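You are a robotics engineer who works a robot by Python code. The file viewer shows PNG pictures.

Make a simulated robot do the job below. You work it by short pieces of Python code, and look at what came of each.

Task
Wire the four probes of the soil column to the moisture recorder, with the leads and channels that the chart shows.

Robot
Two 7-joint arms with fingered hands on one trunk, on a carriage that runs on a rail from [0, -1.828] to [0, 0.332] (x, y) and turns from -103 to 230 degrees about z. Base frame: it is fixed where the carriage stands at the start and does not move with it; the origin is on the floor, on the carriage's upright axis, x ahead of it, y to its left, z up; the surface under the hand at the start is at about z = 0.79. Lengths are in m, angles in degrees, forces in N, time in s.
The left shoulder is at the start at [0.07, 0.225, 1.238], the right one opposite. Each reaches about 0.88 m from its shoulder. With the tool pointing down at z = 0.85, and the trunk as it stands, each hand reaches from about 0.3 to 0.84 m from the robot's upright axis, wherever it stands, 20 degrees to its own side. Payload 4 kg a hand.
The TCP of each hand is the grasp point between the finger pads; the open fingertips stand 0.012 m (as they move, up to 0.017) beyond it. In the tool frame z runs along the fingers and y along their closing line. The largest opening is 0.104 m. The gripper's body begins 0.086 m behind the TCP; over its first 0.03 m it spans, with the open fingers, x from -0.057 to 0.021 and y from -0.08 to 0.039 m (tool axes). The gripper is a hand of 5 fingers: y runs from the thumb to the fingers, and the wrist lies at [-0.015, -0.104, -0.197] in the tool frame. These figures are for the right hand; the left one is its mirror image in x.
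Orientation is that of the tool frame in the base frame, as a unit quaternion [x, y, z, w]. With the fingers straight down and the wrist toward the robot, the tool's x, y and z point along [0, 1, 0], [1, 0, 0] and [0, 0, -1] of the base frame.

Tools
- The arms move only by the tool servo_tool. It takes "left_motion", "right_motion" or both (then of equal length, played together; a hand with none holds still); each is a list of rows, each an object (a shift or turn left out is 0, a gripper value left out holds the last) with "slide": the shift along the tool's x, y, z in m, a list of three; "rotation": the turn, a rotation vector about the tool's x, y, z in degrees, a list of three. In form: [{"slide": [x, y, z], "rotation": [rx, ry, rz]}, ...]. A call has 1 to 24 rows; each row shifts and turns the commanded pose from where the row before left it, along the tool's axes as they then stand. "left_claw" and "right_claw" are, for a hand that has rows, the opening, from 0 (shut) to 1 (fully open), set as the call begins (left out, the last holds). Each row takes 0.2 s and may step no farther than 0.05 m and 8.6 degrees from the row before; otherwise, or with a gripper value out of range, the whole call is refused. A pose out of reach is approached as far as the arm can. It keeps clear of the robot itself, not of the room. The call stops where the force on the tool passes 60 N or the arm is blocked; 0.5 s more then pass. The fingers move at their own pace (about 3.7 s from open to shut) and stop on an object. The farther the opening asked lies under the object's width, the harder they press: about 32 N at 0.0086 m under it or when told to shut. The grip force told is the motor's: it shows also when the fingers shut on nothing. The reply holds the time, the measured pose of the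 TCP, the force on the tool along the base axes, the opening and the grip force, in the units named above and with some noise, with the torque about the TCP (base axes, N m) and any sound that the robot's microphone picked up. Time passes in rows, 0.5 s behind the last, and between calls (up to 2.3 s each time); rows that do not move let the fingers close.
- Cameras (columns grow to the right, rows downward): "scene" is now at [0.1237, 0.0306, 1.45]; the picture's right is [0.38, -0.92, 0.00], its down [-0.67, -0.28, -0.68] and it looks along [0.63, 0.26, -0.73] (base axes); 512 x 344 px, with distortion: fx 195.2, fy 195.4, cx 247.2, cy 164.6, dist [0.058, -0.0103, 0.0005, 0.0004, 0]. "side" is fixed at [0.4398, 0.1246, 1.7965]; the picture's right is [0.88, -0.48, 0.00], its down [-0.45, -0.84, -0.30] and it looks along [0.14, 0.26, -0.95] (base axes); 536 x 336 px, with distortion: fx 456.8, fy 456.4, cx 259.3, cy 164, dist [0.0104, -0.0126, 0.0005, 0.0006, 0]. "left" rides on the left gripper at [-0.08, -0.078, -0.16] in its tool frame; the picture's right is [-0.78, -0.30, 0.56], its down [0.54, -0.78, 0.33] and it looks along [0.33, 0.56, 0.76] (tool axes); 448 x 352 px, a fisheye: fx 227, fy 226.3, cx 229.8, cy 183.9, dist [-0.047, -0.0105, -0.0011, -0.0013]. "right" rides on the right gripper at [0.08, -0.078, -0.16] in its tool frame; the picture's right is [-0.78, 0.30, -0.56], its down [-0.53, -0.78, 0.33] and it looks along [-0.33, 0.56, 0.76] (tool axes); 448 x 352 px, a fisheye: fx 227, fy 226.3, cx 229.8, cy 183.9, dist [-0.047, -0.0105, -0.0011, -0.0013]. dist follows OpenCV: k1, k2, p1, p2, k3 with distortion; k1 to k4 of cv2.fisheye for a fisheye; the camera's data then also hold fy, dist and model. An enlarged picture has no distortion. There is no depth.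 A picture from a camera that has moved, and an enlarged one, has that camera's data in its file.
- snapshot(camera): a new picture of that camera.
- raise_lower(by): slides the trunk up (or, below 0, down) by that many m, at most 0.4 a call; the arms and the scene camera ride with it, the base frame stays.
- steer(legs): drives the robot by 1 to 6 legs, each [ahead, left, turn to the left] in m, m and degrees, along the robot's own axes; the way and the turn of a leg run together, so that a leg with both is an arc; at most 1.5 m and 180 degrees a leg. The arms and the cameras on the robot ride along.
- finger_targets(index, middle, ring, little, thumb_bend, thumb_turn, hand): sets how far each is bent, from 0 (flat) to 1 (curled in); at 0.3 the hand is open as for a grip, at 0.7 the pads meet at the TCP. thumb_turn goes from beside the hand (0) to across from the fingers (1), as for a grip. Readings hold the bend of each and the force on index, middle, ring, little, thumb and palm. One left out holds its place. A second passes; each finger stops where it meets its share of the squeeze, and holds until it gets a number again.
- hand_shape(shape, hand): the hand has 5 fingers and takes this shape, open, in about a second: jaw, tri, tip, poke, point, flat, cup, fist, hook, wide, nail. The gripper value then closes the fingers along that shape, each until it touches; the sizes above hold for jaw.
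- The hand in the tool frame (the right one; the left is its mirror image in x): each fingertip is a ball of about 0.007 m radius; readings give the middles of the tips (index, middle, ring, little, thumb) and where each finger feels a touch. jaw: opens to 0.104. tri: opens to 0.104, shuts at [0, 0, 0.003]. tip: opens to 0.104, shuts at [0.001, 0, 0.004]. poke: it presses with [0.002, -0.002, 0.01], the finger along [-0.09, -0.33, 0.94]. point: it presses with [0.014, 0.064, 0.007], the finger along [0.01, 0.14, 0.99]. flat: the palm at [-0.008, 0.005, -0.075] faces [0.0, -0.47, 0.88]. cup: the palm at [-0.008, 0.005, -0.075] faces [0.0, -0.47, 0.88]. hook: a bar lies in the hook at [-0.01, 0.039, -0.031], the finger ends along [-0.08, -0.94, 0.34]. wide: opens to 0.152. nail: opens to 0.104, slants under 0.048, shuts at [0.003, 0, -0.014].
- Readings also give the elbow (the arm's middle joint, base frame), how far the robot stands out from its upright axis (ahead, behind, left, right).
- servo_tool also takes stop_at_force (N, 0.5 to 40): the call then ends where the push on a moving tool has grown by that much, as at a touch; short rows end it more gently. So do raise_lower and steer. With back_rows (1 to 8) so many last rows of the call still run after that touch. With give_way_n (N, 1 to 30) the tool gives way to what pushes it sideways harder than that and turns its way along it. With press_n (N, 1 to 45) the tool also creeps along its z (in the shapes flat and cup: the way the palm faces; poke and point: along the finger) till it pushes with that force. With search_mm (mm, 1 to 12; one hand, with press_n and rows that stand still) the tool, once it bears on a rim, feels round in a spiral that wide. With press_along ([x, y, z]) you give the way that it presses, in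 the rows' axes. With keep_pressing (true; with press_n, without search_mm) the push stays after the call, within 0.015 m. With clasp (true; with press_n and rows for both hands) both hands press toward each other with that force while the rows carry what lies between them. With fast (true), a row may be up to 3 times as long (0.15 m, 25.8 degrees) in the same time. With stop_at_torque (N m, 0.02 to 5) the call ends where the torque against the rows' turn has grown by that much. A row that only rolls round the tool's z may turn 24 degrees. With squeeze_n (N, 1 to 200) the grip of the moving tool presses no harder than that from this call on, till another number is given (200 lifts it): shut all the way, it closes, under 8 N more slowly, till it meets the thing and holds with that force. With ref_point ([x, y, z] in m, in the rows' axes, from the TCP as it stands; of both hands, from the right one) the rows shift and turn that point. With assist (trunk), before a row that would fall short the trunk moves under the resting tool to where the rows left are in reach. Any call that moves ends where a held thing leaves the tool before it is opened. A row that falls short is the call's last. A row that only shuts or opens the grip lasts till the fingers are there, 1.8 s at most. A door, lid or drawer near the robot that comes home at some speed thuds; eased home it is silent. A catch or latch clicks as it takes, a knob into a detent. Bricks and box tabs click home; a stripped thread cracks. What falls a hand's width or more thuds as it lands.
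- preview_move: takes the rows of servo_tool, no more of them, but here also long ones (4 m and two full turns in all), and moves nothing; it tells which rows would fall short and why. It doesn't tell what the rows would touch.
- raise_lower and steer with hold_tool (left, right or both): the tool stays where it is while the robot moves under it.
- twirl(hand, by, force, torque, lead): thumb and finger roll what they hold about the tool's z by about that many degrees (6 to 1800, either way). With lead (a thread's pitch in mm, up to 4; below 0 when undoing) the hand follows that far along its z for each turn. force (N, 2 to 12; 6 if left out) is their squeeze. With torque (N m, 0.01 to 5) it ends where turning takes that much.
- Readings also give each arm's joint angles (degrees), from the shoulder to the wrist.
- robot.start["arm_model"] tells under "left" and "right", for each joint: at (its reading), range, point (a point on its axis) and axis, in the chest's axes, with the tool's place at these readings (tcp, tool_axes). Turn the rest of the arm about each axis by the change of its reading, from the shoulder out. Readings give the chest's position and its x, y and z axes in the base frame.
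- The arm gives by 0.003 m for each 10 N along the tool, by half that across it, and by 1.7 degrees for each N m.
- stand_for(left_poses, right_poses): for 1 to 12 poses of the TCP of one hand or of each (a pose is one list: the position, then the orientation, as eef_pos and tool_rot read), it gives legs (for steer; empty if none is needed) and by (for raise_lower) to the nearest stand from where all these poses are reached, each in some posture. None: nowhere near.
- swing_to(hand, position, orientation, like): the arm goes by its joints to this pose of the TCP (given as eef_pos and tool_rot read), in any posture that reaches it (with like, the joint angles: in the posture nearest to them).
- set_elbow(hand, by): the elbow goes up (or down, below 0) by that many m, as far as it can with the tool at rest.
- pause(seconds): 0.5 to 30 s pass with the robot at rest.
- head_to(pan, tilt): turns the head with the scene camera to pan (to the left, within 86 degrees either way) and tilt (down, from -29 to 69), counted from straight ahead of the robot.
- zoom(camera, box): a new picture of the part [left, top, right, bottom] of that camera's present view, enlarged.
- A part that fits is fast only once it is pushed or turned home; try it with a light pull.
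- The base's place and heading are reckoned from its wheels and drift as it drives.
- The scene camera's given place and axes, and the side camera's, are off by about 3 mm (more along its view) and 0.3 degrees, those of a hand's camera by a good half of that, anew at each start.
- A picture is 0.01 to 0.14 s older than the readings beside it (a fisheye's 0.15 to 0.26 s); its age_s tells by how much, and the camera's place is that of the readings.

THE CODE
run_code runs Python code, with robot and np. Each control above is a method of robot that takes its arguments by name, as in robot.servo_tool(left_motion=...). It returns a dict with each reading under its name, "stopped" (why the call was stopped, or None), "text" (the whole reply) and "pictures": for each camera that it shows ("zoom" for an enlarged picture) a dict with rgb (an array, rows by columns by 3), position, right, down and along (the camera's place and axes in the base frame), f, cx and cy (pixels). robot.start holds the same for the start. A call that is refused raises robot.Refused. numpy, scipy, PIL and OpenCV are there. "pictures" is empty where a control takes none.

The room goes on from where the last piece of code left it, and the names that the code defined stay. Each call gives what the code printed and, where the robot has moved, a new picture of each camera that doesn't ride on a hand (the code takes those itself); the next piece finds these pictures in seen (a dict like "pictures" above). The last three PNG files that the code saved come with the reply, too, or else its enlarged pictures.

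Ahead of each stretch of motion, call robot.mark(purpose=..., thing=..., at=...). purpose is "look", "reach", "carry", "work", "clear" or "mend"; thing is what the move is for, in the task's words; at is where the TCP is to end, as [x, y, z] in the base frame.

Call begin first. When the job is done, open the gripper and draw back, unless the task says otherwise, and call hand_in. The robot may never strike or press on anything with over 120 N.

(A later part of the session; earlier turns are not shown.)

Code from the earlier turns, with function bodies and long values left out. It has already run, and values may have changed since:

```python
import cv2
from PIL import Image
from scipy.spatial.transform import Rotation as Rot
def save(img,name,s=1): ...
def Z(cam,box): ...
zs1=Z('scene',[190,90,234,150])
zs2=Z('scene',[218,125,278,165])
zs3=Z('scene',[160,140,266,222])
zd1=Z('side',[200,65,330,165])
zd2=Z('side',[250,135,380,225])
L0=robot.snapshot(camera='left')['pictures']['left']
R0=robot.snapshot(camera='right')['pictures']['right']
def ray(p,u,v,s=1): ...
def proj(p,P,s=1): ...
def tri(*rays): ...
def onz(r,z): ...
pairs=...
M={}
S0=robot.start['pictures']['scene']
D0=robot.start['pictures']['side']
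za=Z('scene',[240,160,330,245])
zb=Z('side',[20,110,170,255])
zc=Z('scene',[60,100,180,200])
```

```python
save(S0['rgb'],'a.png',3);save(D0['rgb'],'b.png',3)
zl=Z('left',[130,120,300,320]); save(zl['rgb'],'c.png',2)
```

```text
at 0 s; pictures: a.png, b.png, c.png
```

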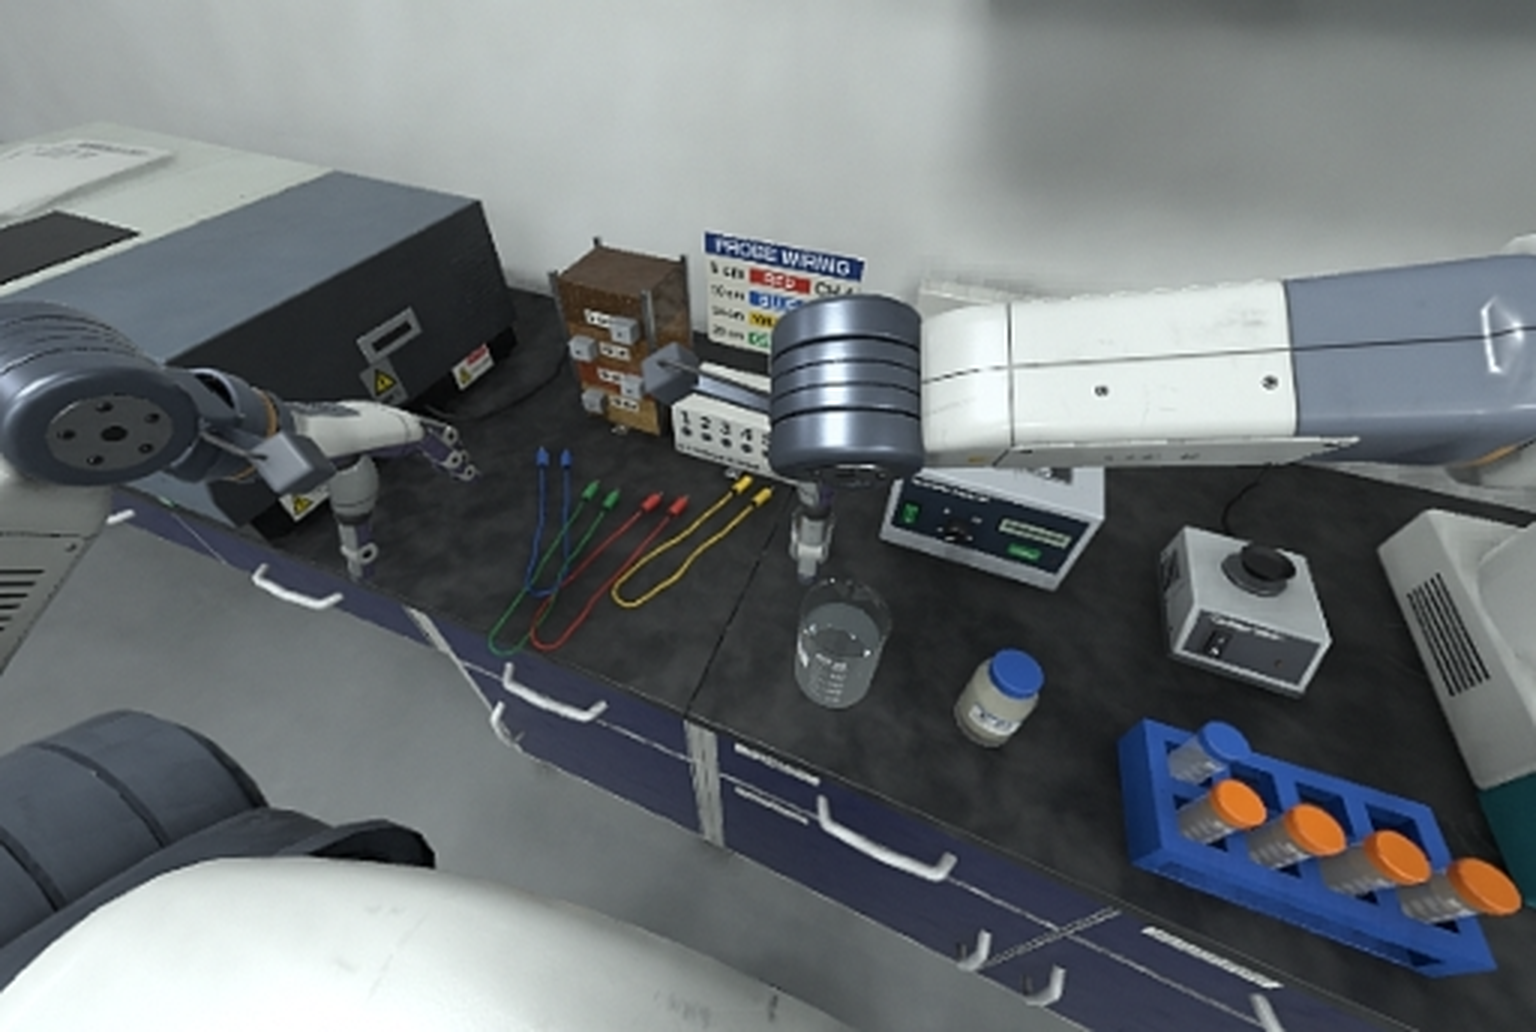

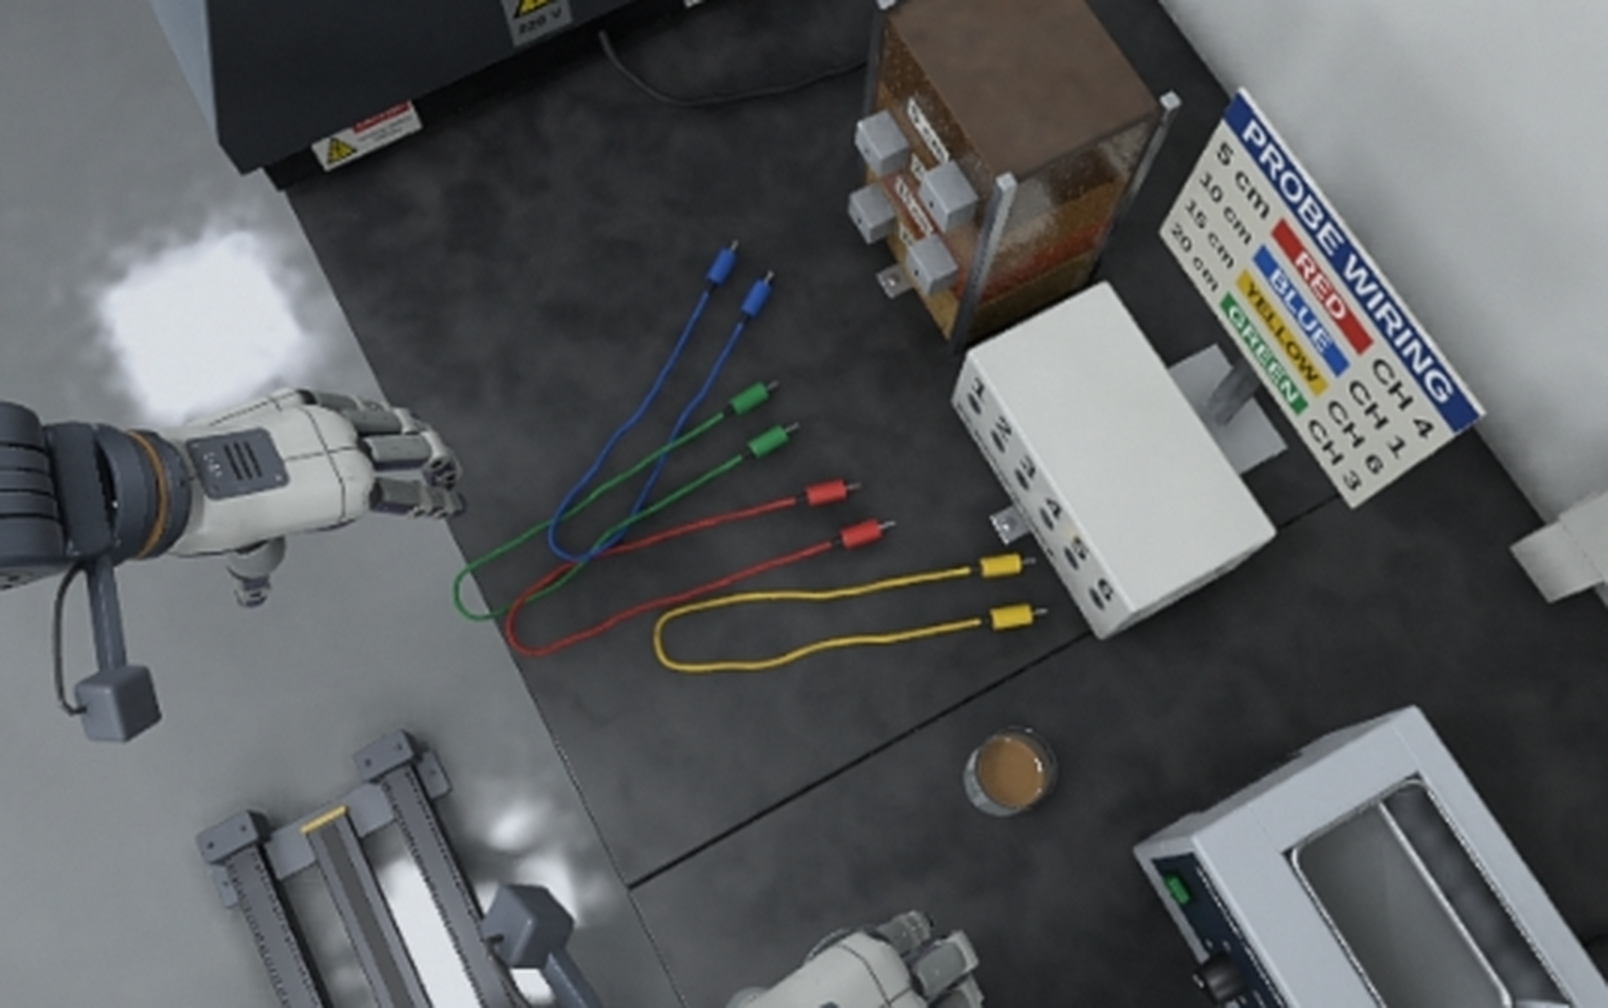

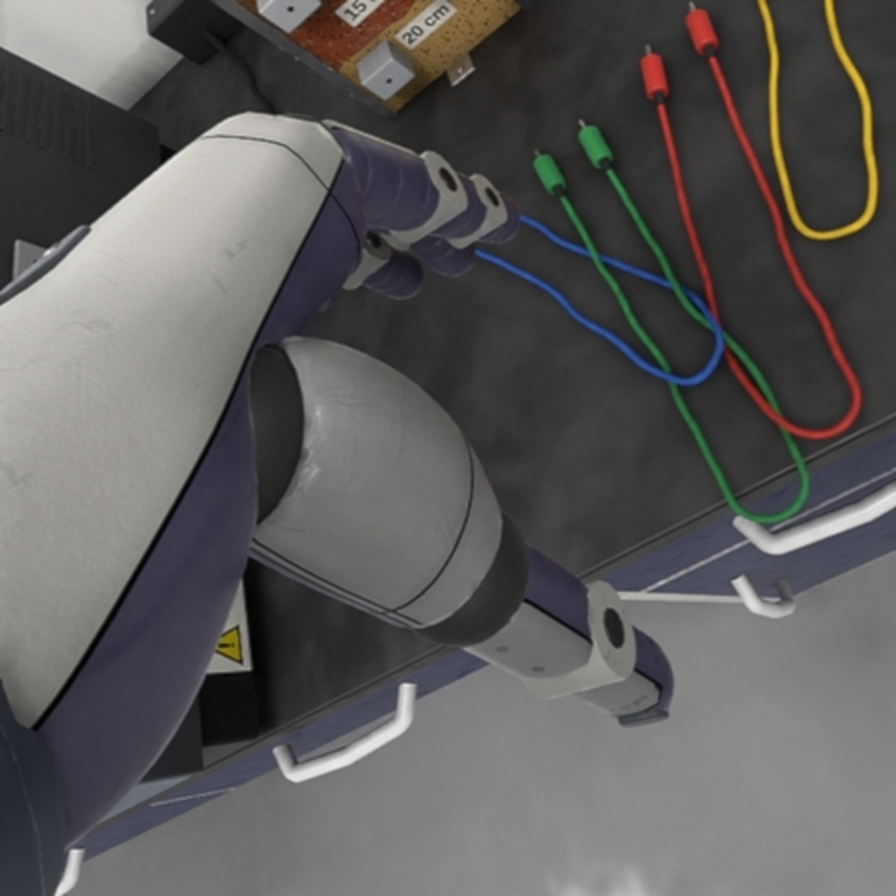

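```python
print('col post FR',tri(ray(S0,645,291,3),ray(D0,1005,180,3)))
print('col post BR',tri(ray(S0,684,257,3),ray(D0,1171,99,3)))
print('chart TL',tri(ray(S0,706,234,3),ray(D0,1239,89,3)))
print('chart TR',tri(ray(S0,865,260,3),ray(D0,1485,412,3)))
print('rec FL top',tri(ray(zs2,101,177,2),ray(zd1,920,346,2)))
print('rec FR bottom',onz(ray(D0,1103,639,3),0.791))
print('instr',onz(ray(D0,283,188,3),0.80),tri(ray(S0,236,526,3),ray(D0,243,173,3)))
print('table edge',onz(ray(D0,630,887,3),0.791),onz(ray(D0,290,200,3),0.791))
print('small beaker rim',tri(ray(D0,1013,768,3),ray(R0,1235-896,306,2),ray(L0,668,128,2)))
print('big beaker rim',tri(ray(za,488,373,2),ray(R0,1252-896,478,2),ray(L0,803,135,2)))
print('p10',tri(ray(zs1,293,317,2),ray(D0,866,149,3)),'p20',tri(ray(zs1,339,518,2),ray(zd1,675,54,2)))
AM=robot.start['arm_model']
def fk(hand,q,full=False):
    m=AM[hand];R=np.eye(3);t=np.zeros(3);pts=[];axs=[]
    for i in range(7):
        p=np.array(m['point'][i]);a=np.array(m['axis'][i]);a=a/np.linalg.norm(a)
        pts.append(R@p+t);axs.append(R@a)
        Ri=Rot.from_rotvec(a*np.radians(q[i]-m['at'][i])).as_matrix()
        t=R@(p-Ri@p)+t;R=R@Ri
    P=R@np.array(m['tcp'])+t;Rt=R@np.array(m['tool_axes']).T
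    return (P,Rt,pts,axs) if full else (P,Rt)
def ik(hand,P,R,q0,it=200,cent=0.02):
    rg=np.array(AM[hand]['range']);q=np.array(q0,float)
    for k in range(it):
        p,r,pts,axs=fk(hand,q,True)
        e=np.r_[P-p,0.3*Rot.from_matrix(R@r.T).as_rotvec()]
        J=np.array([np.r_[np.cross(a,p-o),0.3*a] for o,a in zip(pts,axs)]).T
        Jp=J.T@np.linalg.inv(J@J.T+1e-4*np.eye(6))
        u=(q-rg.mean(1))/((rg[:,1]-rg[:,0])/2)
        dq=Jp@e+(np.eye(7)-Jp@J)@(-cent*u**3)*(k<it-10)
        n=np.abs(dq).max()
        if n>0.15:dq*=0.15/n
        q=np.clip(q+np.degrees(dq),rg[:,0],rg[:,1])
    return q,np.linalg.norm(e),pts
def Rz(d): return Rot.from_euler('z',d,degrees=True).as_matrix()
def Ry(d): return Rot.from_euler('y',d,degrees=True).as_matrix()
def Rgrip(head,a,side):
    # side=-1: wrist to the right of the plug ; +1: to the left
    y=np.array([0,-side,0.]);z=np.array([0,0,-1.]);R=np.c_[np.cross(y,z),y,z]
    return Rz(head)@Ry(-a)@R
T={'Y2':([.694,.233,.8],-20),'Y1':([.708,.271,.8],-20),'R1':([.62,.383,.8],-12),'G1':([.605,.479,.8],7),'B1':([.638,.59,.8],35),'ch6':([.725,.211,.84],0),'p20':([.725,.556,.84],0),'p5':([.725,.476,.99],0)}
def test(hand,side,a,y0,th,z0):
    C=np.array([0,y0,z0]);Rc=Rz(th);q=AM[hand]['at']
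    print(hand,side,a,y0,th,z0)
    for k,(P,h) in T.items():
        q,e,pts=ik(hand,Rc.T@(np.array(P)-C),Rc.T@Rgrip(h,a,side),q,it=100)
        print('  ',k,q.round(0),round(e,4),'elbow',(Rc@pts[3]+C).round(2),'wrist',(Rc@pts[5]+C).round(2))
test('left',-1,30,0,0,1.2387)
test('left',-1,30,0.25,0,1.2387)
test('left',1,45,0.25,0,1.2387)
```

```text
col post FR (array([0.768 , 0.4412, 1.0539]), [np.float64(0.83), np.float64(0.83)])
col post BR (array([0.8927, 0.444 , 1.0468]), [np.float64(1.21), np.float64(1.21)])
chart TL (array([0.915 , 0.4171, 1.0763]), [np.float64(0.59), np.float64(0.59)])
chart TR (array([0.9153, 0.1775, 1.0799]), [np.float64(0.71), np.float64(0.71)])
rec FL top (array([0.7484, 0.4061, 0.8822]), [np.float64(0.91), np.float64(0.91)])
rec FR bottom [0.7479 0.1874 0.791 ]
instr [0.357  0.8239 0.8   ] (array([0.3378, 0.808 , 0.8651]), [np.float64(3.39), np.float64(3.39)])
table edge [0.3593 0.1964 0.791 ] [0.357  0.8171 0.791 ]
small beaker rim (array([0.6233, 0.1398, 0.869 ]), [np.float64(2.61), np.float64(3.68), np.float64(1.38)])
big beaker rim (array([0.4672, 0.0606, 0.9171]), [np.float64(4.9), np.float64(6.32), np.float64(5.47)])
p10 (array([0.7447, 0.5578, 0.9397]), [np.float64(0.43), np.float64(0.43)]) p20 (array([0.7438, 0.5565, 0.84  ]), [np.float64(1.24), np.float64(1.24)])
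left -1 30 0 0 1.2387
   Y2 [ 29.   9. -24.  72. -20. -70. 105.] 0.0 elbow [0.25 0.27 0.95] wrist [0.55 0.17 0.96]
   Y1 [ 30.  11. -19.  68. -19. -66. 101.] 0.0 elbow [0.25 0.28 0.96] wrist [0.57 0.21 0.96]
   R1 [ 15.  18.  -7.  87. -17. -70.  97.] 0.0 elbow [0.17 0.33 0.93] wrist [0.49 0.3  0.96]
   G1 [ 18.  15.   5.  79. -26. -73. 102.] 0.0 elbow [0.19 0.31 0.93] wrist [0.51 0.36 0.96]
   B1 [ 45.  17.  13.  36. -44. -71. 125.] 0.0 elbow [0.31 0.33 1.02] wrist [0.61 0.44 0.96]
   ch6 [ 40.  -8.  -9.  55. -44. -78. 114.] 0.0 elbow [0.3  0.17 0.99] wrist [0.61 0.11 1.  ]
   p20 [ 46.  20.   8.  40. -25. -53.  92.] 0.0 elbow [0.31 0.34 1.03] wrist [0.61 0.45 1.  ]
   p5 [ 47.  13.   8.  68. -27. -81.  82.] 0.0 elbow [0.33 0.3  1.03] wrist [0.61 0.37 1.15]
left -1 30 0.25 0 1.2387
   Y2 [ 44. -16. -44.  41. -26. -76. 129.] 0.0 elbow [0.31 0.37 1.02] wrist [0.55 0.17 0.96]
   Y1 [ 43. -12. -41.  44. -26. -74. 125.] 0.0 elbow [0.31 0.39 1.01] wrist [0.57 0.21 0.96]
   R1 [ 22.   1. -32.  81. -32. -87. 117.] 0.0 elbow [0.22 0.47 0.93] wrist [0.49 0.3  0.96]
   G1 [ 20.  -2. -17.  81. -41. -91. 120.] 0.0 elbow [0.2  0.46 0.93] wrist [0.51 0.36 0.96]
   B1 [ 36.  -4.   1.  55. -50. -93. 135.] 0.0 elbow [0.29 0.45 0.98] wrist [0.61 0.44 0.96]
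   ch6 [ 60. -23. -15.  12. -48. -80. 144.] 0.1335 elbow [0.36 0.34 1.12] wrist [0.63 0.21 0.99]
   p20 [ 38.   1.  -7.  60. -36. -75. 108.] 0.0 elbow [0.29 0.48 0.98] wrist [0.61 0.45 1.  ]
   p5 [ 46.  -6. -10.  71. -40. -96. 100.] 0.0 elbow [0.33 0.43 1.02] wrist [0.61 0.37 1.15]
left 1 45 0.25 0 1.2387
   Y2 [  48.    9.  -52.   48.   90.  -43. -123.] 0.0 elbow [0.33 0.51 1.02] wrist [0.61 0.38 0.95]
   Y1 [  47.    9.  -44.   44.   89.  -48. -129.] 0.0 elbow [0.33 0.52 1.02] wrist [0.62 0.41 0.95]
   R1 [  29.   32.  -42.   80.   83.  -42. -110.] 0.0 elbow [0.23 0.65 0.99] wrist [0.52 0.51 0.95]
   G1 [ 21.  43. -39.  89.  68. -29. -85.] 0.0 elbow [0.18 0.7  1.01] wrist [0.46 0.57 0.95]
   B1 [ 16.  38. -24.  86.  34. -32. -51.] 0.0 elbow [0.16 0.68 0.98] wrist [0.47 0.6  0.95]
   ch6 [ 49.   6. -55.  55.  56. -32. -77.] 0.0 elbow [0.33 0.5  1.02] wrist [0.6  0.32 0.99]
   p20 [  42.   33.  -31.   52.   93.  -52. -125.] 0.0 elbow [0.28 0.65 1.03] wrist [0.6  0.66 0.99]
   p5 [ 51.  37. -37.  76.  80. -55. -92.] 0.0 elbow [0.3  0.67 1.07] wrist [0.6  0.58 1.14]
at 0 s; pictures: none, as the robot has not moved
```

```python
robot.mark(purpose='reach',thing='yellow lead, first plug',at=[0.703,0.273,0.803])
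st=robot.hand_shape(shape='tip',hand='left')
print(st['text'])
zb=Z('side',[80,115,170,210]); zc=Z('scene',[90,125,170,200]); zl=Z('left',[130,120,300,320])
save(zb['rgb'],'a.png',2);save(zc['rgb'],'b.png',2);save(zl['rgb'],'c.png',2)
print('bath',tri(ray(D0,1196,838,3),ray(R0,1340-896,290,2)),onz(ray(D0,1135,851,3),0.80))
```

```text
clock: 0.9
left_eef_pos: [0.329, 0.4124, 1.0621]
left_tool_rot: [0.707, 0.707, 0.0, 0.0]
left_ft_force: [0.4, -0.1, -0.9]
left_wrist_torque: [-0.01, -0.03, -0.03]
left_gripper_width: 0.1034
left_finger_force: 0.1
left_shape: tip
left_bend: [0.31, 0.9, 0.92, 0.92, 0.3, 0.97]
left_finger forces: [0.0, 0.1, 0.1, 0.0, 0.1, 0.0]
left_fingertips: [[0.0005, 0.0585, 0.0027], [0.0081, -0.0035, -0.0433], [0.0249, -0.0069, -0.0511], [0.0376, -0.0102, -0.0564], [-0.0003, -0.0587, 0.002]]
left_joint angles: [-32.1, 53.0, 59.1, 141.6, 71.5, -91.3, 17.7]
left_elbow: [-0.0233, 0.5066, 1.0683]
right_eef_pos: [0.4444, 0.0813, 1.0877]
right_tool_rot: [0.708, 0.707, 0.0, -0.001]
right_ft_force: [0.2, -0.3, -0.1]
right_wrist_torque: [-0.02, 0.0, -0.01]
right_gripper_width: 0.1037
right_finger_force: 0.0
right_shape: jaw
right_bend: [0.3, 0.3, 0.3, 0.3, 0.3, 0.97]
right_finger forces: [0.1, 0.0, 0.0, 0.1, 0.1, 0.0]
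right_fingertips: [[0.0061, 0.0577, 0.003], [-0.011, 0.0587, 0.004], [-0.0287, 0.059, 0.0], [-0.0434, 0.0577, -0.0191], [-0.0006, -0.0586, 0.0021]]
right_joint angles: [106.6, 6.8, -95.8, 112.7, -111.8, 90.4, -73.2]
right_elbow: [0.3971, -0.2453, 1.3362]
trunk travel left (down, up): [-0.733, 0.207]
robot x, y, heading: [0.0016, -0.0006, 0.2]
stands out: [0.52, 0.228, 0.579, 2.048]
chest position: [0.0004, -0.0002, 1.2387]
chest axes: [[1.0, 0.0, 0.0], [0.0, 1.0, 0.0], [0.0, 0.0, 1.0]]
head pan, tilt: [22.6, 46.8]
bath (array([0.7026, 0.0497, 0.8879]), [np.float64(6.72), np.float64(6.72)]) [0.6832 0.0484 0.8   ]
at 1 s; pictures: scene, side, a.png, b.png, c.png
```

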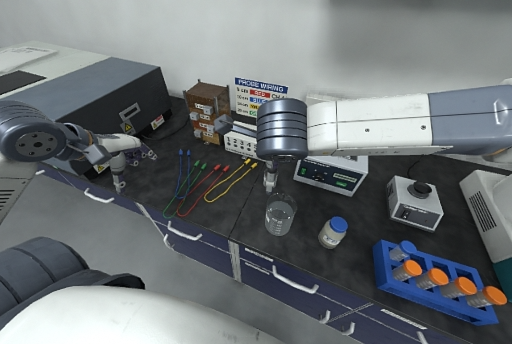

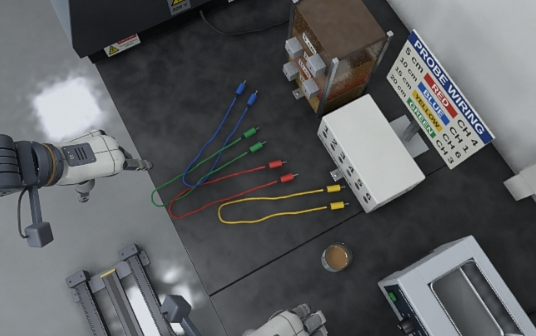

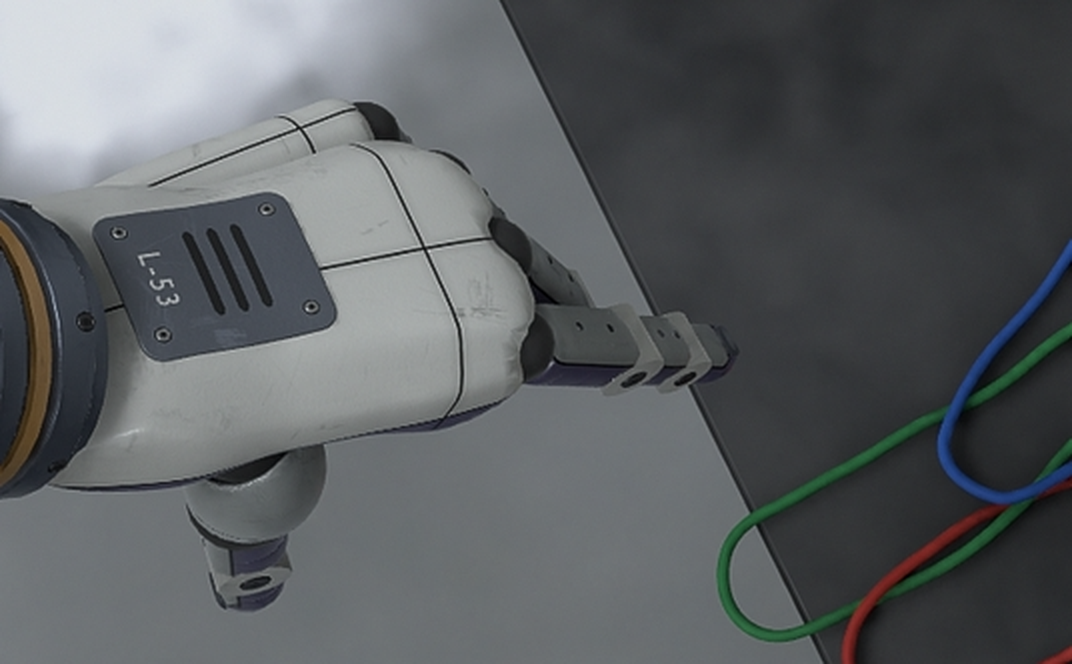

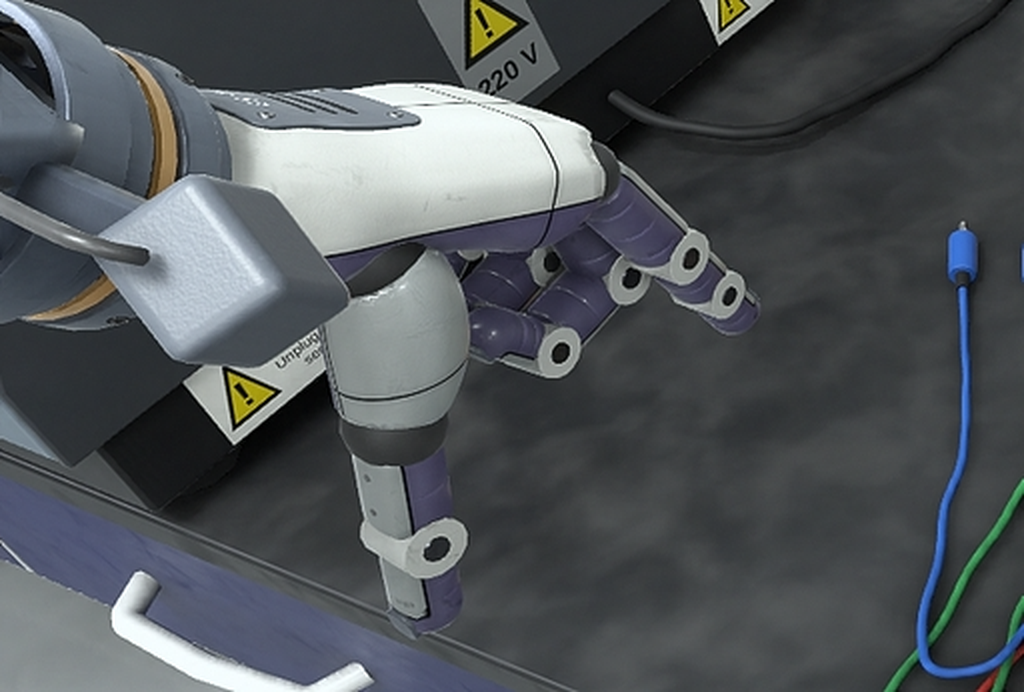

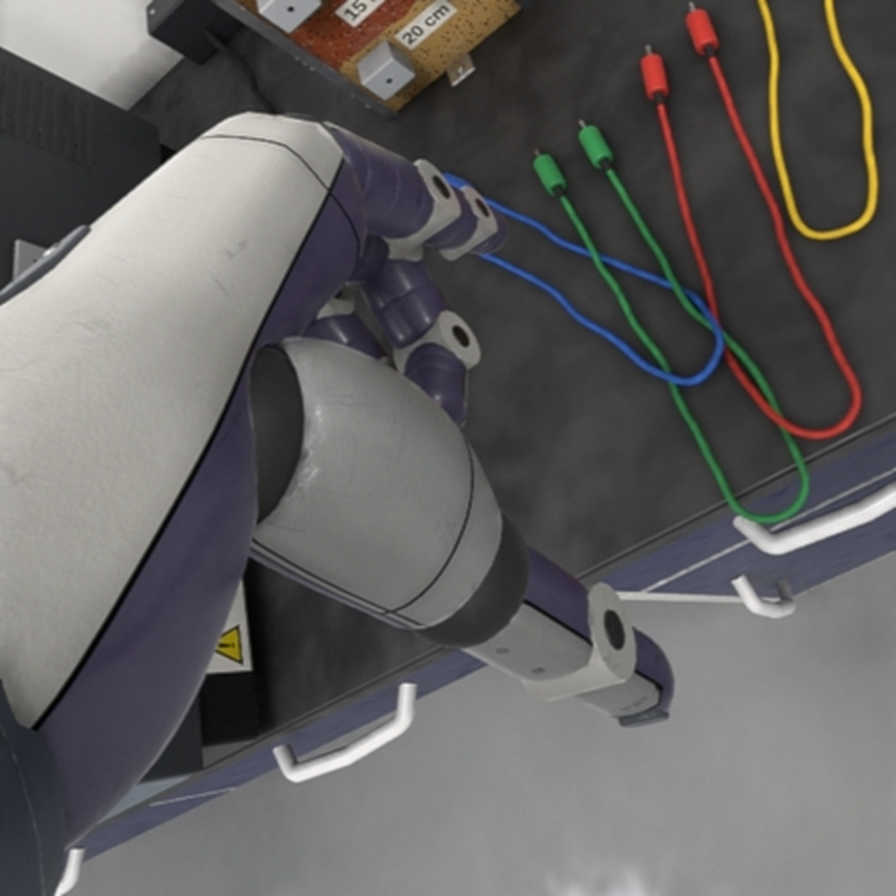

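```python
def pose(s,h='left'):
    return np.array(s[h+'_eef_pos'],float),Rot.from_quat(s[h+'_tool_rot']).as_matrix()
P,R=pose(st)
for n,a,b in [('mid DIP',(561,352),(460,336)),('idx PIP',(691,257),(440,187)),('idx DIP',(729,295),(482,207)),('thumb IP',(438,548),(613,628))]:
    X,e=tri(ray(zc,*a,2),ray(zl,*b,2));print(n,R.T@(X-P),e)
for n,a,b in [('idx PIP',(691,257),(634,379)),('idx DIP',(729,295),(686,379)),('thumb IP',(438,548),(256,583))]:
    X,e=tri(ray(zc,*a,2),ray(zb,*b,2));print(n,R.T@(X-P),e)
for n,a,x in [('mid DIP',(561,352),0.002),('mid PIP',(631,278),0.001),('ring PIP',(547,262),0.018)]:
    o,d=ray(zc,*a,2);o=R.T@(o-P);d=R.T@d;print(n,o+d*(x-o[0])/d[0])
print('bath top',tri(ray(S0,1104,510,3),ray(L0,778,9,2)), tri(ray(D0,1416,706,3),ray(R0,1400-896,199,2)))
from scipy.spatial.transform import Slerp
from scipy.interpolate import PchipInterpolator
def rows_from(P0,R0_,poses):
    rows=[];p,r=P0,R0_
    for P,R in poses:
        rows.append({'slide':(r.T@(P-p)).tolist(),'rotation':Rot.from_matrix(r.T@R).as_rotvec(degrees=True).tolist()});p,r=P,R
    return rows
def path(wps,step=0.03,astep=6.5,n=None,ease=True):
    Ps=np.array([w[0] for w in wps],float);Rs=Rot.from_matrix([w[1] for w in wps])
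    d=[max(np.linalg.norm(Ps[i+1]-Ps[i])/step,np.degrees((Rs[i].inv()*Rs[i+1]).magnitude())/astep,1e-3) for i in range(len(Ps)-1)]
    s=np.r_[0,np.cumsum(d)]
    if n is None:n=int(np.ceil(s[-1]*(1.25 if ease else 1)))
    t=np.arange(1,n+1)/n
    if ease:t=t-0.35*np.sin(2*np.pi*t)/(2*np.pi)
    u=np.clip(t*s[-1],0,s[-1])
    f=PchipInterpolator(s,Ps);sl=Slerp(s,Rs)
    return [(f(x),sl(x).as_matrix()) for x in u]
Rdef=np.array([[0,1,0],[1,0,0],[0,0,-1.]])
Rpark=Rz(58)@Ry(-27)@Rdef
Ppark=np.array([0.48,-0.17,1.16])-Rpark@np.array([0.08,-0.078,-0.16]);print(Ppark)
TILT=35
Pr,Rr=pose(st,'right')
pr=path([(Pr,Rr),(Ppark,Rpark)],n=16)
Rg=Rgrip(-20,TILT,-1)
pl=path([(P,R),(np.array([0.675,0.283,0.85]),Rg)],n=18)
pr+= [pr[-1]]*2
print(robot.preview_move(left_motion=rows_from(P,R,pl),right_motion=rows_from(Pr,Rr,pr))['text'])
q,e,pts=ik('right',Ppark-[0,0,1.2387],Rpark,AM['right']['at']);print(q,e,pts[3],pts[5])
```

```text
mid DIP [-0.0176 -0.0065 -0.0526] [np.float64(2.69), np.float64(2.69)]
idx PIP [-0.0169  0.0372 -0.0441] [np.float64(0.01), np.float64(0.01)]
idx DIP [-0.0141  0.0448 -0.0219] [np.float64(0.29), np.float64(0.29)]
thumb IP [-0.0091 -0.0541 -0.0215] [np.float64(2.58), np.float64(2.58)]
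idx PIP [-0.011   0.0421 -0.0376] [np.float64(0.84), np.float64(0.84)]
idx DIP [-0.0072  0.0504 -0.0136] [np.float64(1.0), np.float64(1.0)]
thumb IP [-0.0078 -0.0557 -0.0206] [np.float64(0.75), np.float64(0.75)]
mid DIP [ 0.002   0.0023 -0.0325]
mid PIP [ 0.001   0.0296 -0.0362]
ring PIP [ 0.018   0.0204 -0.0442]
bath top (array([ 0.6767, -0.1736,  0.9407]), [np.float64(16.88), np.float64(16.88)]) (array([0.8531, 0.0507, 0.9356]), [np.float64(1.46), np.float64(1.46)])
[ 0.6232 -0.0919  1.0529]
every row is in reach
left fingertips at the last pose, as now bent (base frame): [[0.697, 0.337, 0.847], [0.644, 0.291, 0.88], [0.626, 0.293, 0.877], [0.613, 0.295, 0.874], [0.656, 0.227, 0.848]]
right fingertips at the last pose, as now bent (base frame): [[0.646, -0.044, 1.077], [0.661, -0.052, 1.077], [0.675, -0.062, 1.08], [0.682, -0.079, 1.096], [0.596, -0.136, 1.025]]
[ 116.2525   38.1472 -139.5609   95.507  -138.298   -15.1856 -118.8008] 2.066865394835905e-16 [ 0.3237 -0.4248  0.1081] [ 0.5391 -0.2547 -0.0576]
at 1 s; pictures: scene, side
```

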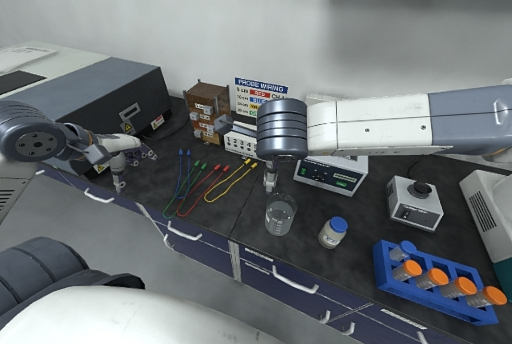

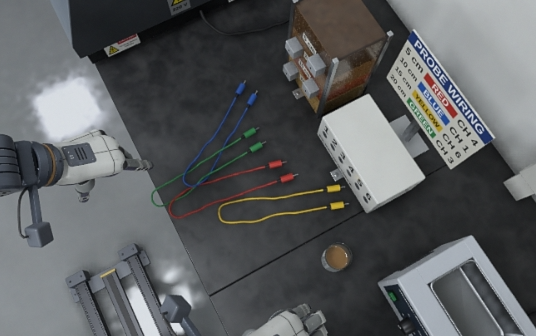

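```python
def brief(s):
    print('t',s['clock'],'stopped',s['stopped'],'pos',s['left_eef_pos'],'F',s['left_ft_force'],'T',s['left_wrist_torque'],'w',s['left_gripper_width'],'grip',s['left_finger_force'],'ff',s['left_finger forces'])
    print('   tips',s['left_fingertips'][0],s['left_fingertips'][4],'q',s['left_joint angles'],'elbow',s['left_elbow'],'chest',s['chest position'])
robot.mark(purpose='reach',thing='yellow lead, first plug',at=[0.685,0.28,0.85])
pl=path([(P,R),(np.array([0.52,0.36,0.99]),Slerp([0,1],Rot.from_matrix([R,Rg]))(0.55).as_matrix()),(np.array([0.685,0.28,0.85]),Rg)],n=20)
pr=path([(Pr,Rr),(Ppark,Rpark)],n=13);pr+=[pr[-1]]*7
st=robot.servo_tool(left_motion=rows_from(P,R,pl),right_motion=rows_from(Pr,Rr,pr),left_claw=0.25)
brief(st);print(st['right_eef_pos'],st['right_joint angles'])
P,R=pose(st);print(Rot.from_matrix(R@Rg.T).as_rotvec(degrees=True))
L1=robot.snapshot(camera='left')['pictures']['left']; R1=robot.snapshot(camera='right')['pictures']['right']
save(np.hstack([L1['rgb'],R1['rgb']]),'a.png',2)
```

```text
t 5.6 stopped None pos [0.6851, 0.2795, 0.8488] F [0.4, -0.6, 0.0] T [-0.01, -0.01, 0.02] w 0.0233 grip 0.1 ff [0.0, 0.0, 0.0, 0.1, 0.1, 0.0]
   tips [0.0001, 0.0205, 0.0036] [0.0004, -0.021, 0.0032] q [28.1, 21.9, -28.3, 83.7, -9.9, -72.2, 108.9] elbow [0.2355, 0.3431, 0.9653] chest [0.0004, -0.0001, 1.2392]
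[0.6245, -0.0925, 1.0515] [119.7, 34.3, -146.0, 95.3, -124.3, -18.7, -129.1]
[-0.0169  0.1213 -0.1872]
at 6 s; pictures: scene, side, a.png
```

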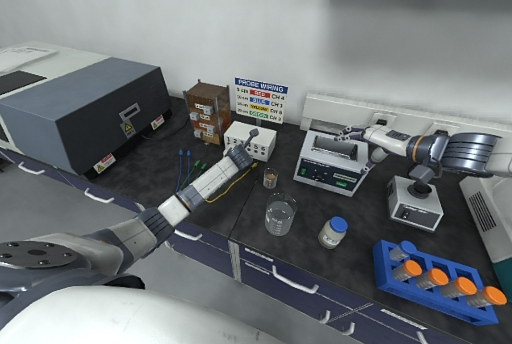

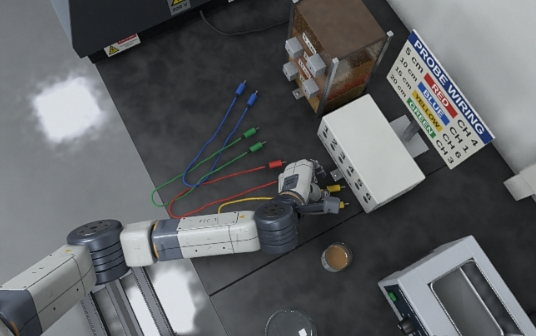

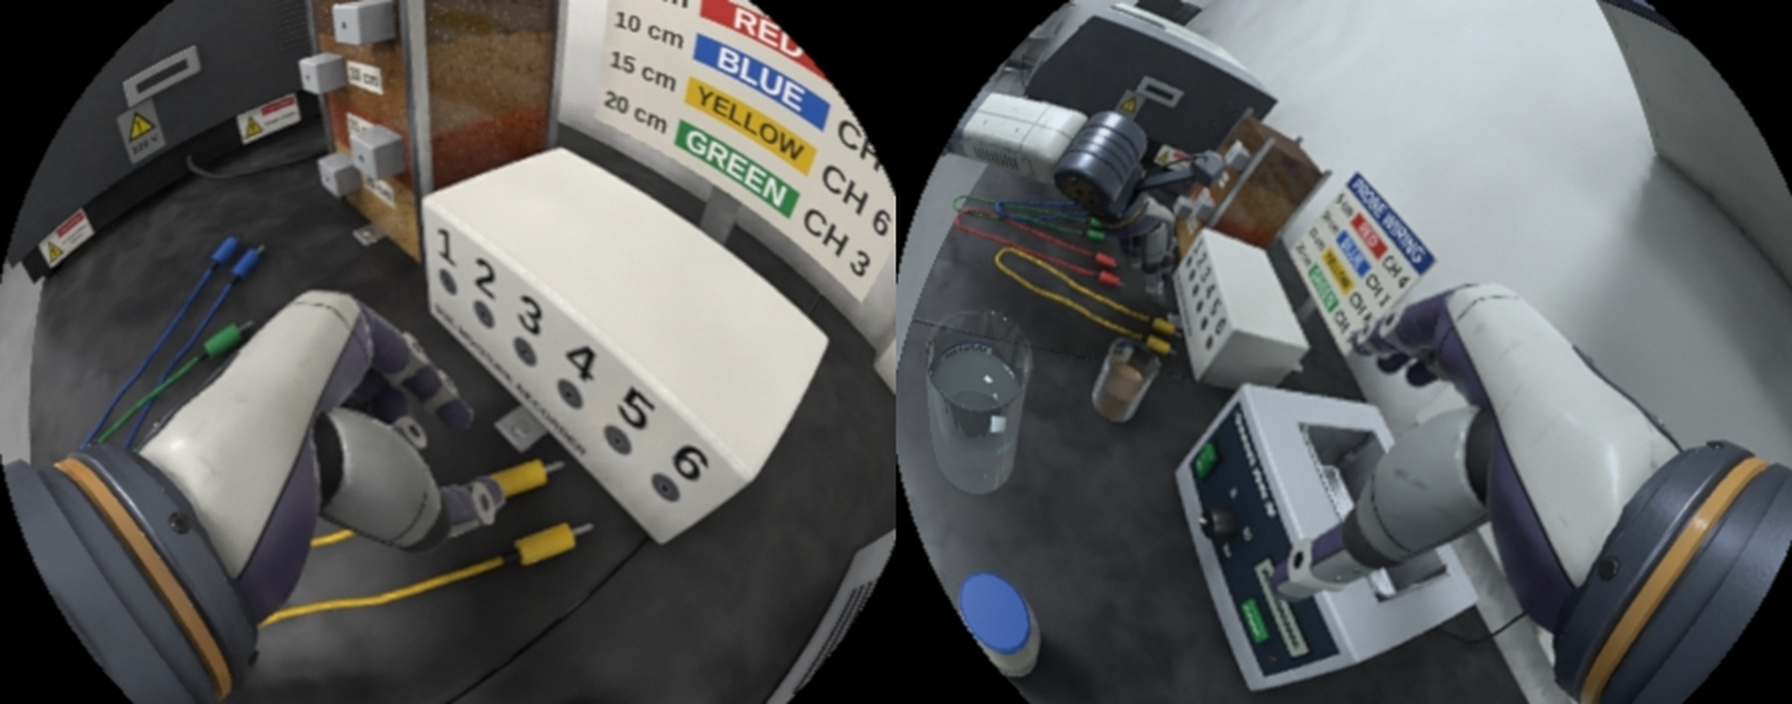

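```python
SZ={'left':(448,352),'right':(448,352),'scene':(512,344),'side':(536,336)}
def snap(cam): return robot.snapshot(camera=cam)['pictures'][cam]
def ZP(cam,P,mag=6,full=None):
    full=full or snap(cam)
    u,v=proj(full,P);W,H=SZ[cam];w,h=W/mag/2,H/mag/2
    u=min(max(u,w),W-w);v=min(max(v,h),H-h)
    return Z(cam,[float(u-w),float(v-h),float(u+w),float(v+h)])
def draw(p,pts,s=2,col=(255,0,255)):
    im=np.array(Image.fromarray(p['rgb']).resize((p['rgb'].shape[1]*s,p['rgb'].shape[0]*s),Image.LANCZOS))
    for P in pts:
        u,v=proj(p,P,s);cv2.drawMarker(im,(int(round(u)),int(round(v))),col,cv2.MARKER_CROSS,9,1)
    return im
SK={f'ch{i}':np.array([0.744,0.3812-0.034*(i-1),0.8407]) for i in range(1,7)}
SK.update(p5=np.array([.744,.4757,.9906]),p15=np.array([.744,.4757,.8906]),p10=np.array([.744,.5565,.9404]),p20=np.array([.744,.5565,.8404]))
a1=ZP('left',[0.712,0.255,0.8],4.5,L1);a2=ZP('left',[0.744,0.262,0.84],3.5,L1)
save(np.hstack([draw(a1,[M[k] for k in ('y1c','y2c','y1tip','y2tip')]),draw(a2,SK.values())]),'a.png')
b1=ZP('right',[0.72,0.27,0.83],5,R1);b2=ZP('right',[0.744,0.5,0.9],6,R1)
save(np.hstack([draw(b1,[M[k] for k in ('y1c','y2c','y1tip','y2tip')]+list(SK.values())),draw(b2,SK.values())]),'b.png')
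print({a:b for a,b in a1.items() if a!='rgb'},a1['rgb'].shape)
```

```text
{'position': array([0.6343, 0.2147, 1.0261]), 'right': array([ 0.7955, -0.6058, -0.0103]), 'down': array([-0.4992, -0.6458, -0.5777]), 'along': array([ 0.3434,  0.4648, -0.8162]), 'f': 886.6, 'cx': 51.2, 'cy': -52.6, 'age_s': 0.243} (448, 448, 3)
at 6 s; pictures: a.png, b.png
```

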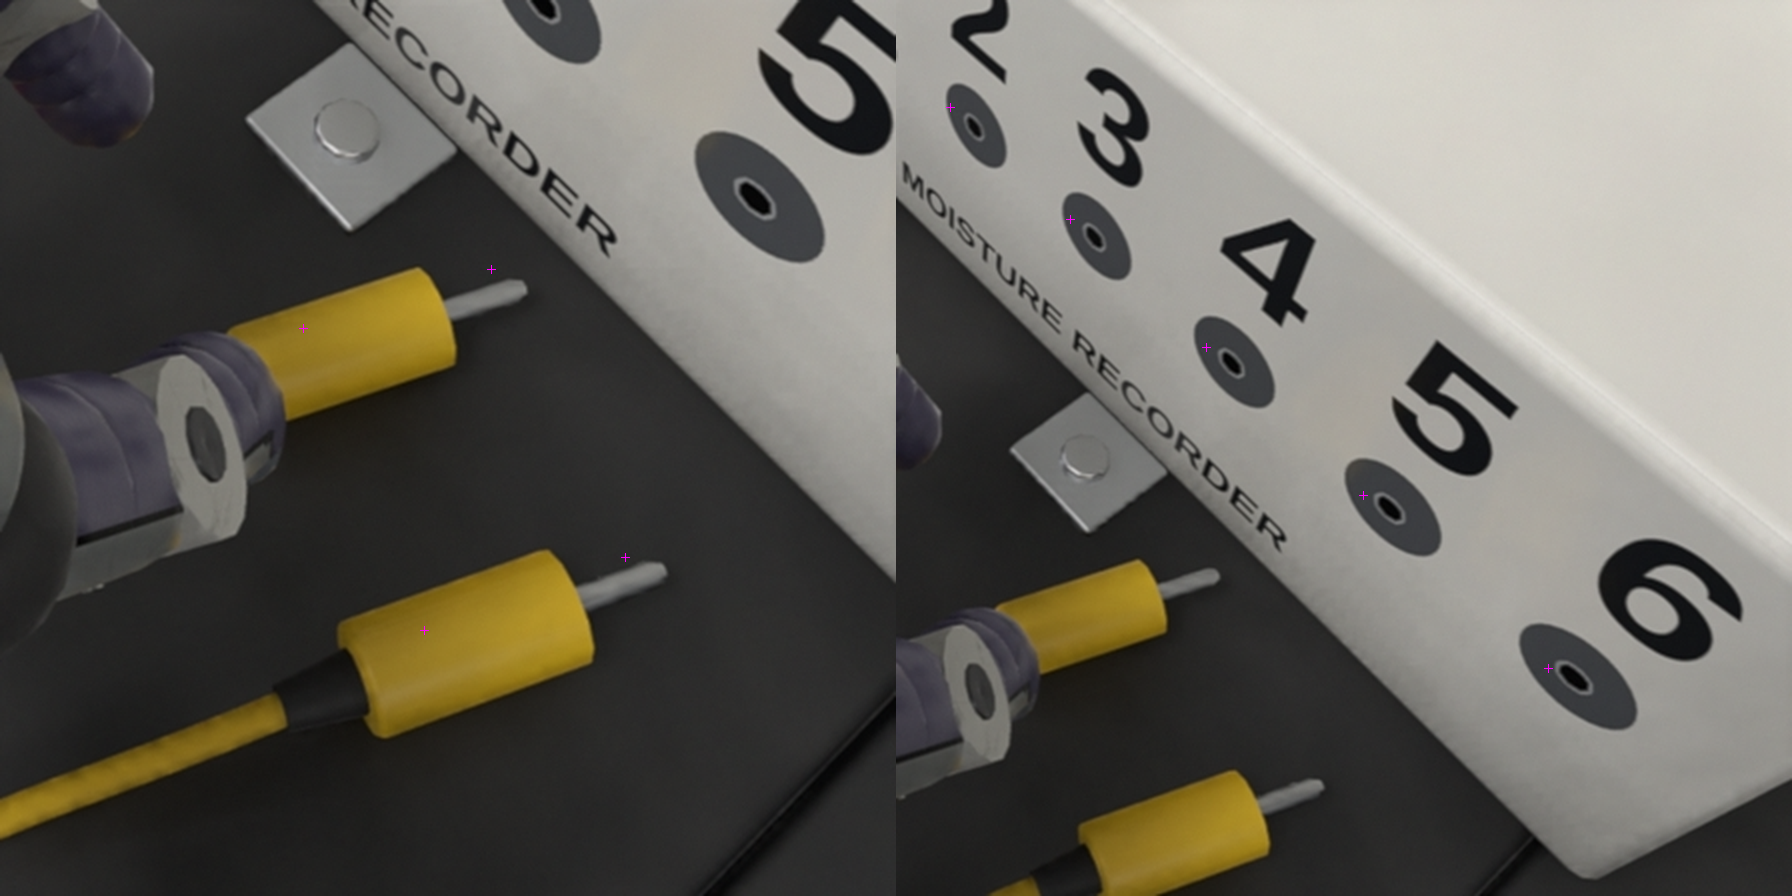

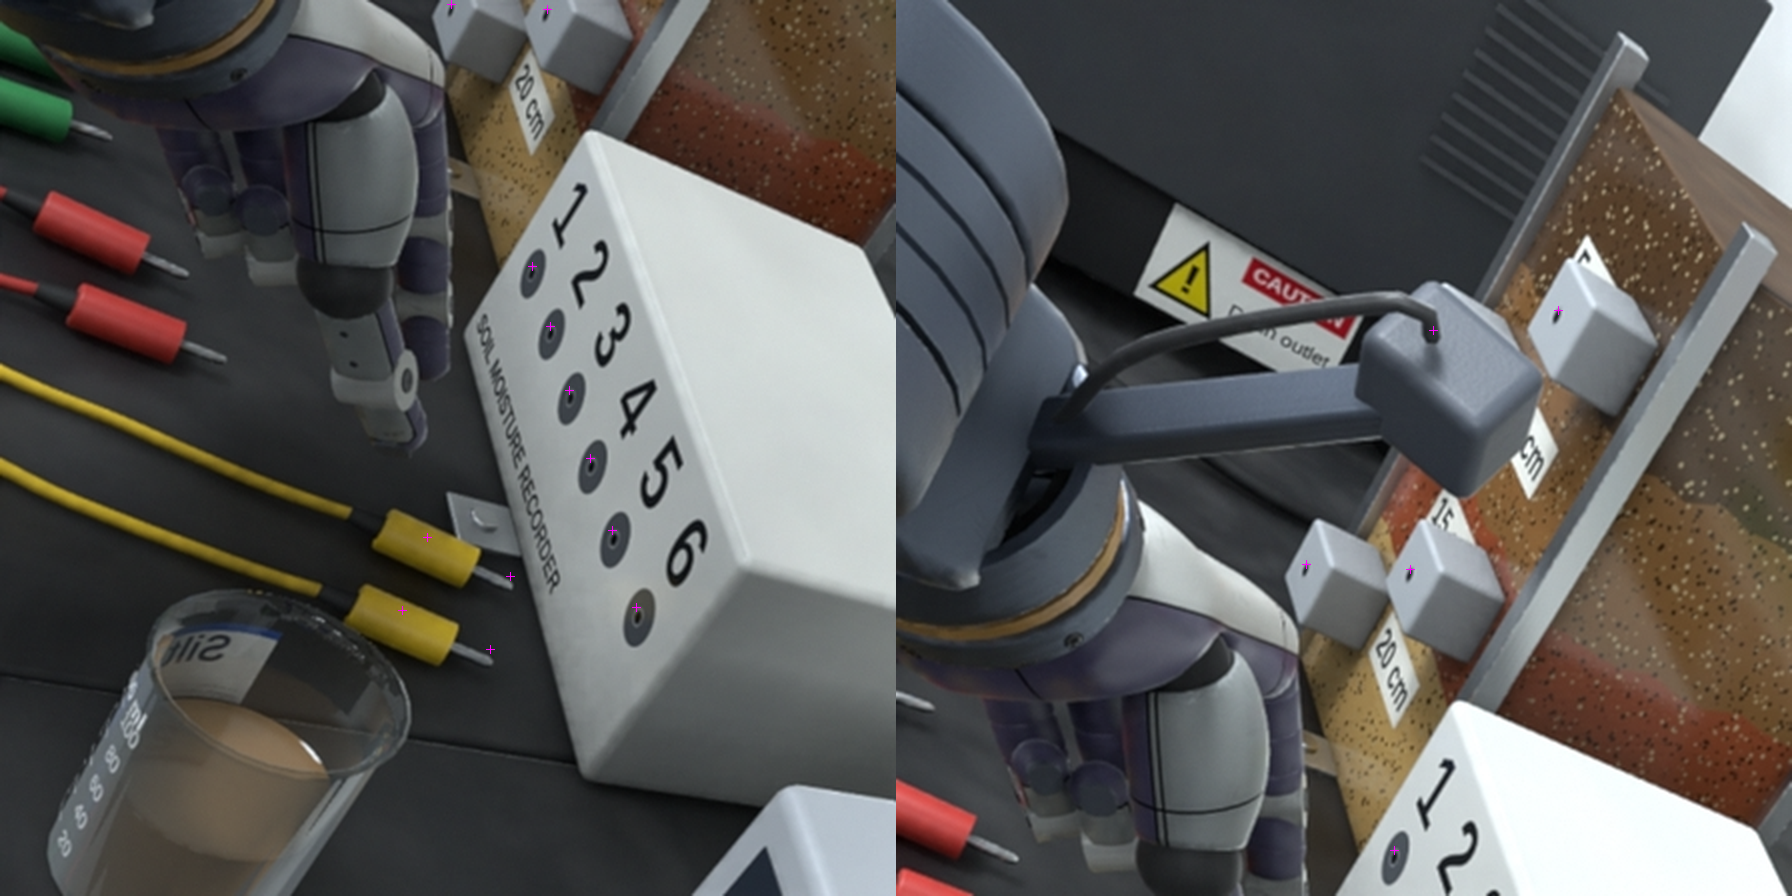

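```python
from scipy import ndimage as ndi
from scipy.optimize import least_squares
CAL={c:np.zeros(6) for c in SZ}
def cal(p,cam,x=None):
    x=CAL[cam] if x is None else x
    B=np.c_[p['right'],p['down'],p['along']];B2=B@Rot.from_rotvec(x[3:]).as_matrix()
    q=dict(p);q['position']=p['position']+B@x[:3];q['right'],q['down'],q['along']=B2.T
    return q
def hole(p,uv,rad):
    g=p['rgb'].astype(float).mean(2);sc=p['f']*0.002/np.linalg.norm(p['position']-[0.744,0.4,0.85])
    d=ndi.gaussian_filter(g,max(0.6,sc*0.35))
    yy,xx=np.mgrid[:g.shape[0],:g.shape[1]]
    m=(xx-uv[0])**2+(yy-uv[1])**2<rad**2
    i=np.argmin(np.where(m,d,1e9));v,u=np.unravel_index(i,g.shape)
    for k in range(3):
        rr=np.hypot(xx-u,yy-v);bg=np.percentile(g[(rr>sc*1.3+1)&(rr<sc*1.7+2)],30)
        w=np.clip(bg*0.85+0.15*d.ravel()[i]-g,0,None)*(rr<sc*1.7+1.5)
        u,v=(w*xx).sum()/w.sum(),(w*yy).sum()/w.sum()
    return np.array([u,v])
def tile(p,uv,r=20,s=4,lab=''):
    Mx=np.array([[s,0,(r-uv[0])*s],[0,s,(r-uv[1])*s]],float)
    im=cv2.warpAffine(p['rgb'],Mx,(2*r*s,2*r*s),flags=cv2.INTER_CUBIC)
    cv2.drawMarker(im,(r*s,r*s),(255,0,255),cv2.MARKER_CROSS,7,1);cv2.putText(im,lab,(2,12),0,0.45,(255,0,0),1)
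    return im
def sheet(ts,name,nc=10):
    ts=list(ts)
    nc=min(nc,len(ts))
    while len(ts)%nc:ts.append(np.zeros_like(ts[0]))
    save(np.vstack([np.hstack(ts[i:i+nc]) for i in range(0,len(ts),nc)]),name)
OBS=[];ts=[]
for cam in ('left','right','side','scene'):
    full=snap(cam)
    for k,Pk in SK.items():
        if cam=='right' and k=='p10':continue
        Pg=Pk+([0.001,-0.005,0] if cam=='left' else [0,-0.002,-0.002] if cam=='right' else 0)
        p=ZP(cam,Pg,7,full);uv=proj(p,Pg)
        if not(5<uv[0]<p['rgb'].shape[1]-5 and 5<uv[1]<p['rgb'].shape[0]-5):print('out',cam,k);continue
        uv=hole(p,uv,p['f']*0.0035/np.linalg.norm(p['position']-Pg))
        OBS.append((cam,k,p,uv));ts.append(tile(p,uv,lab=f'{len(OBS)-1} {cam} {k}'))
sheet(ts,'a.png')
```

```text
at 6 s; pictures: a.png
```

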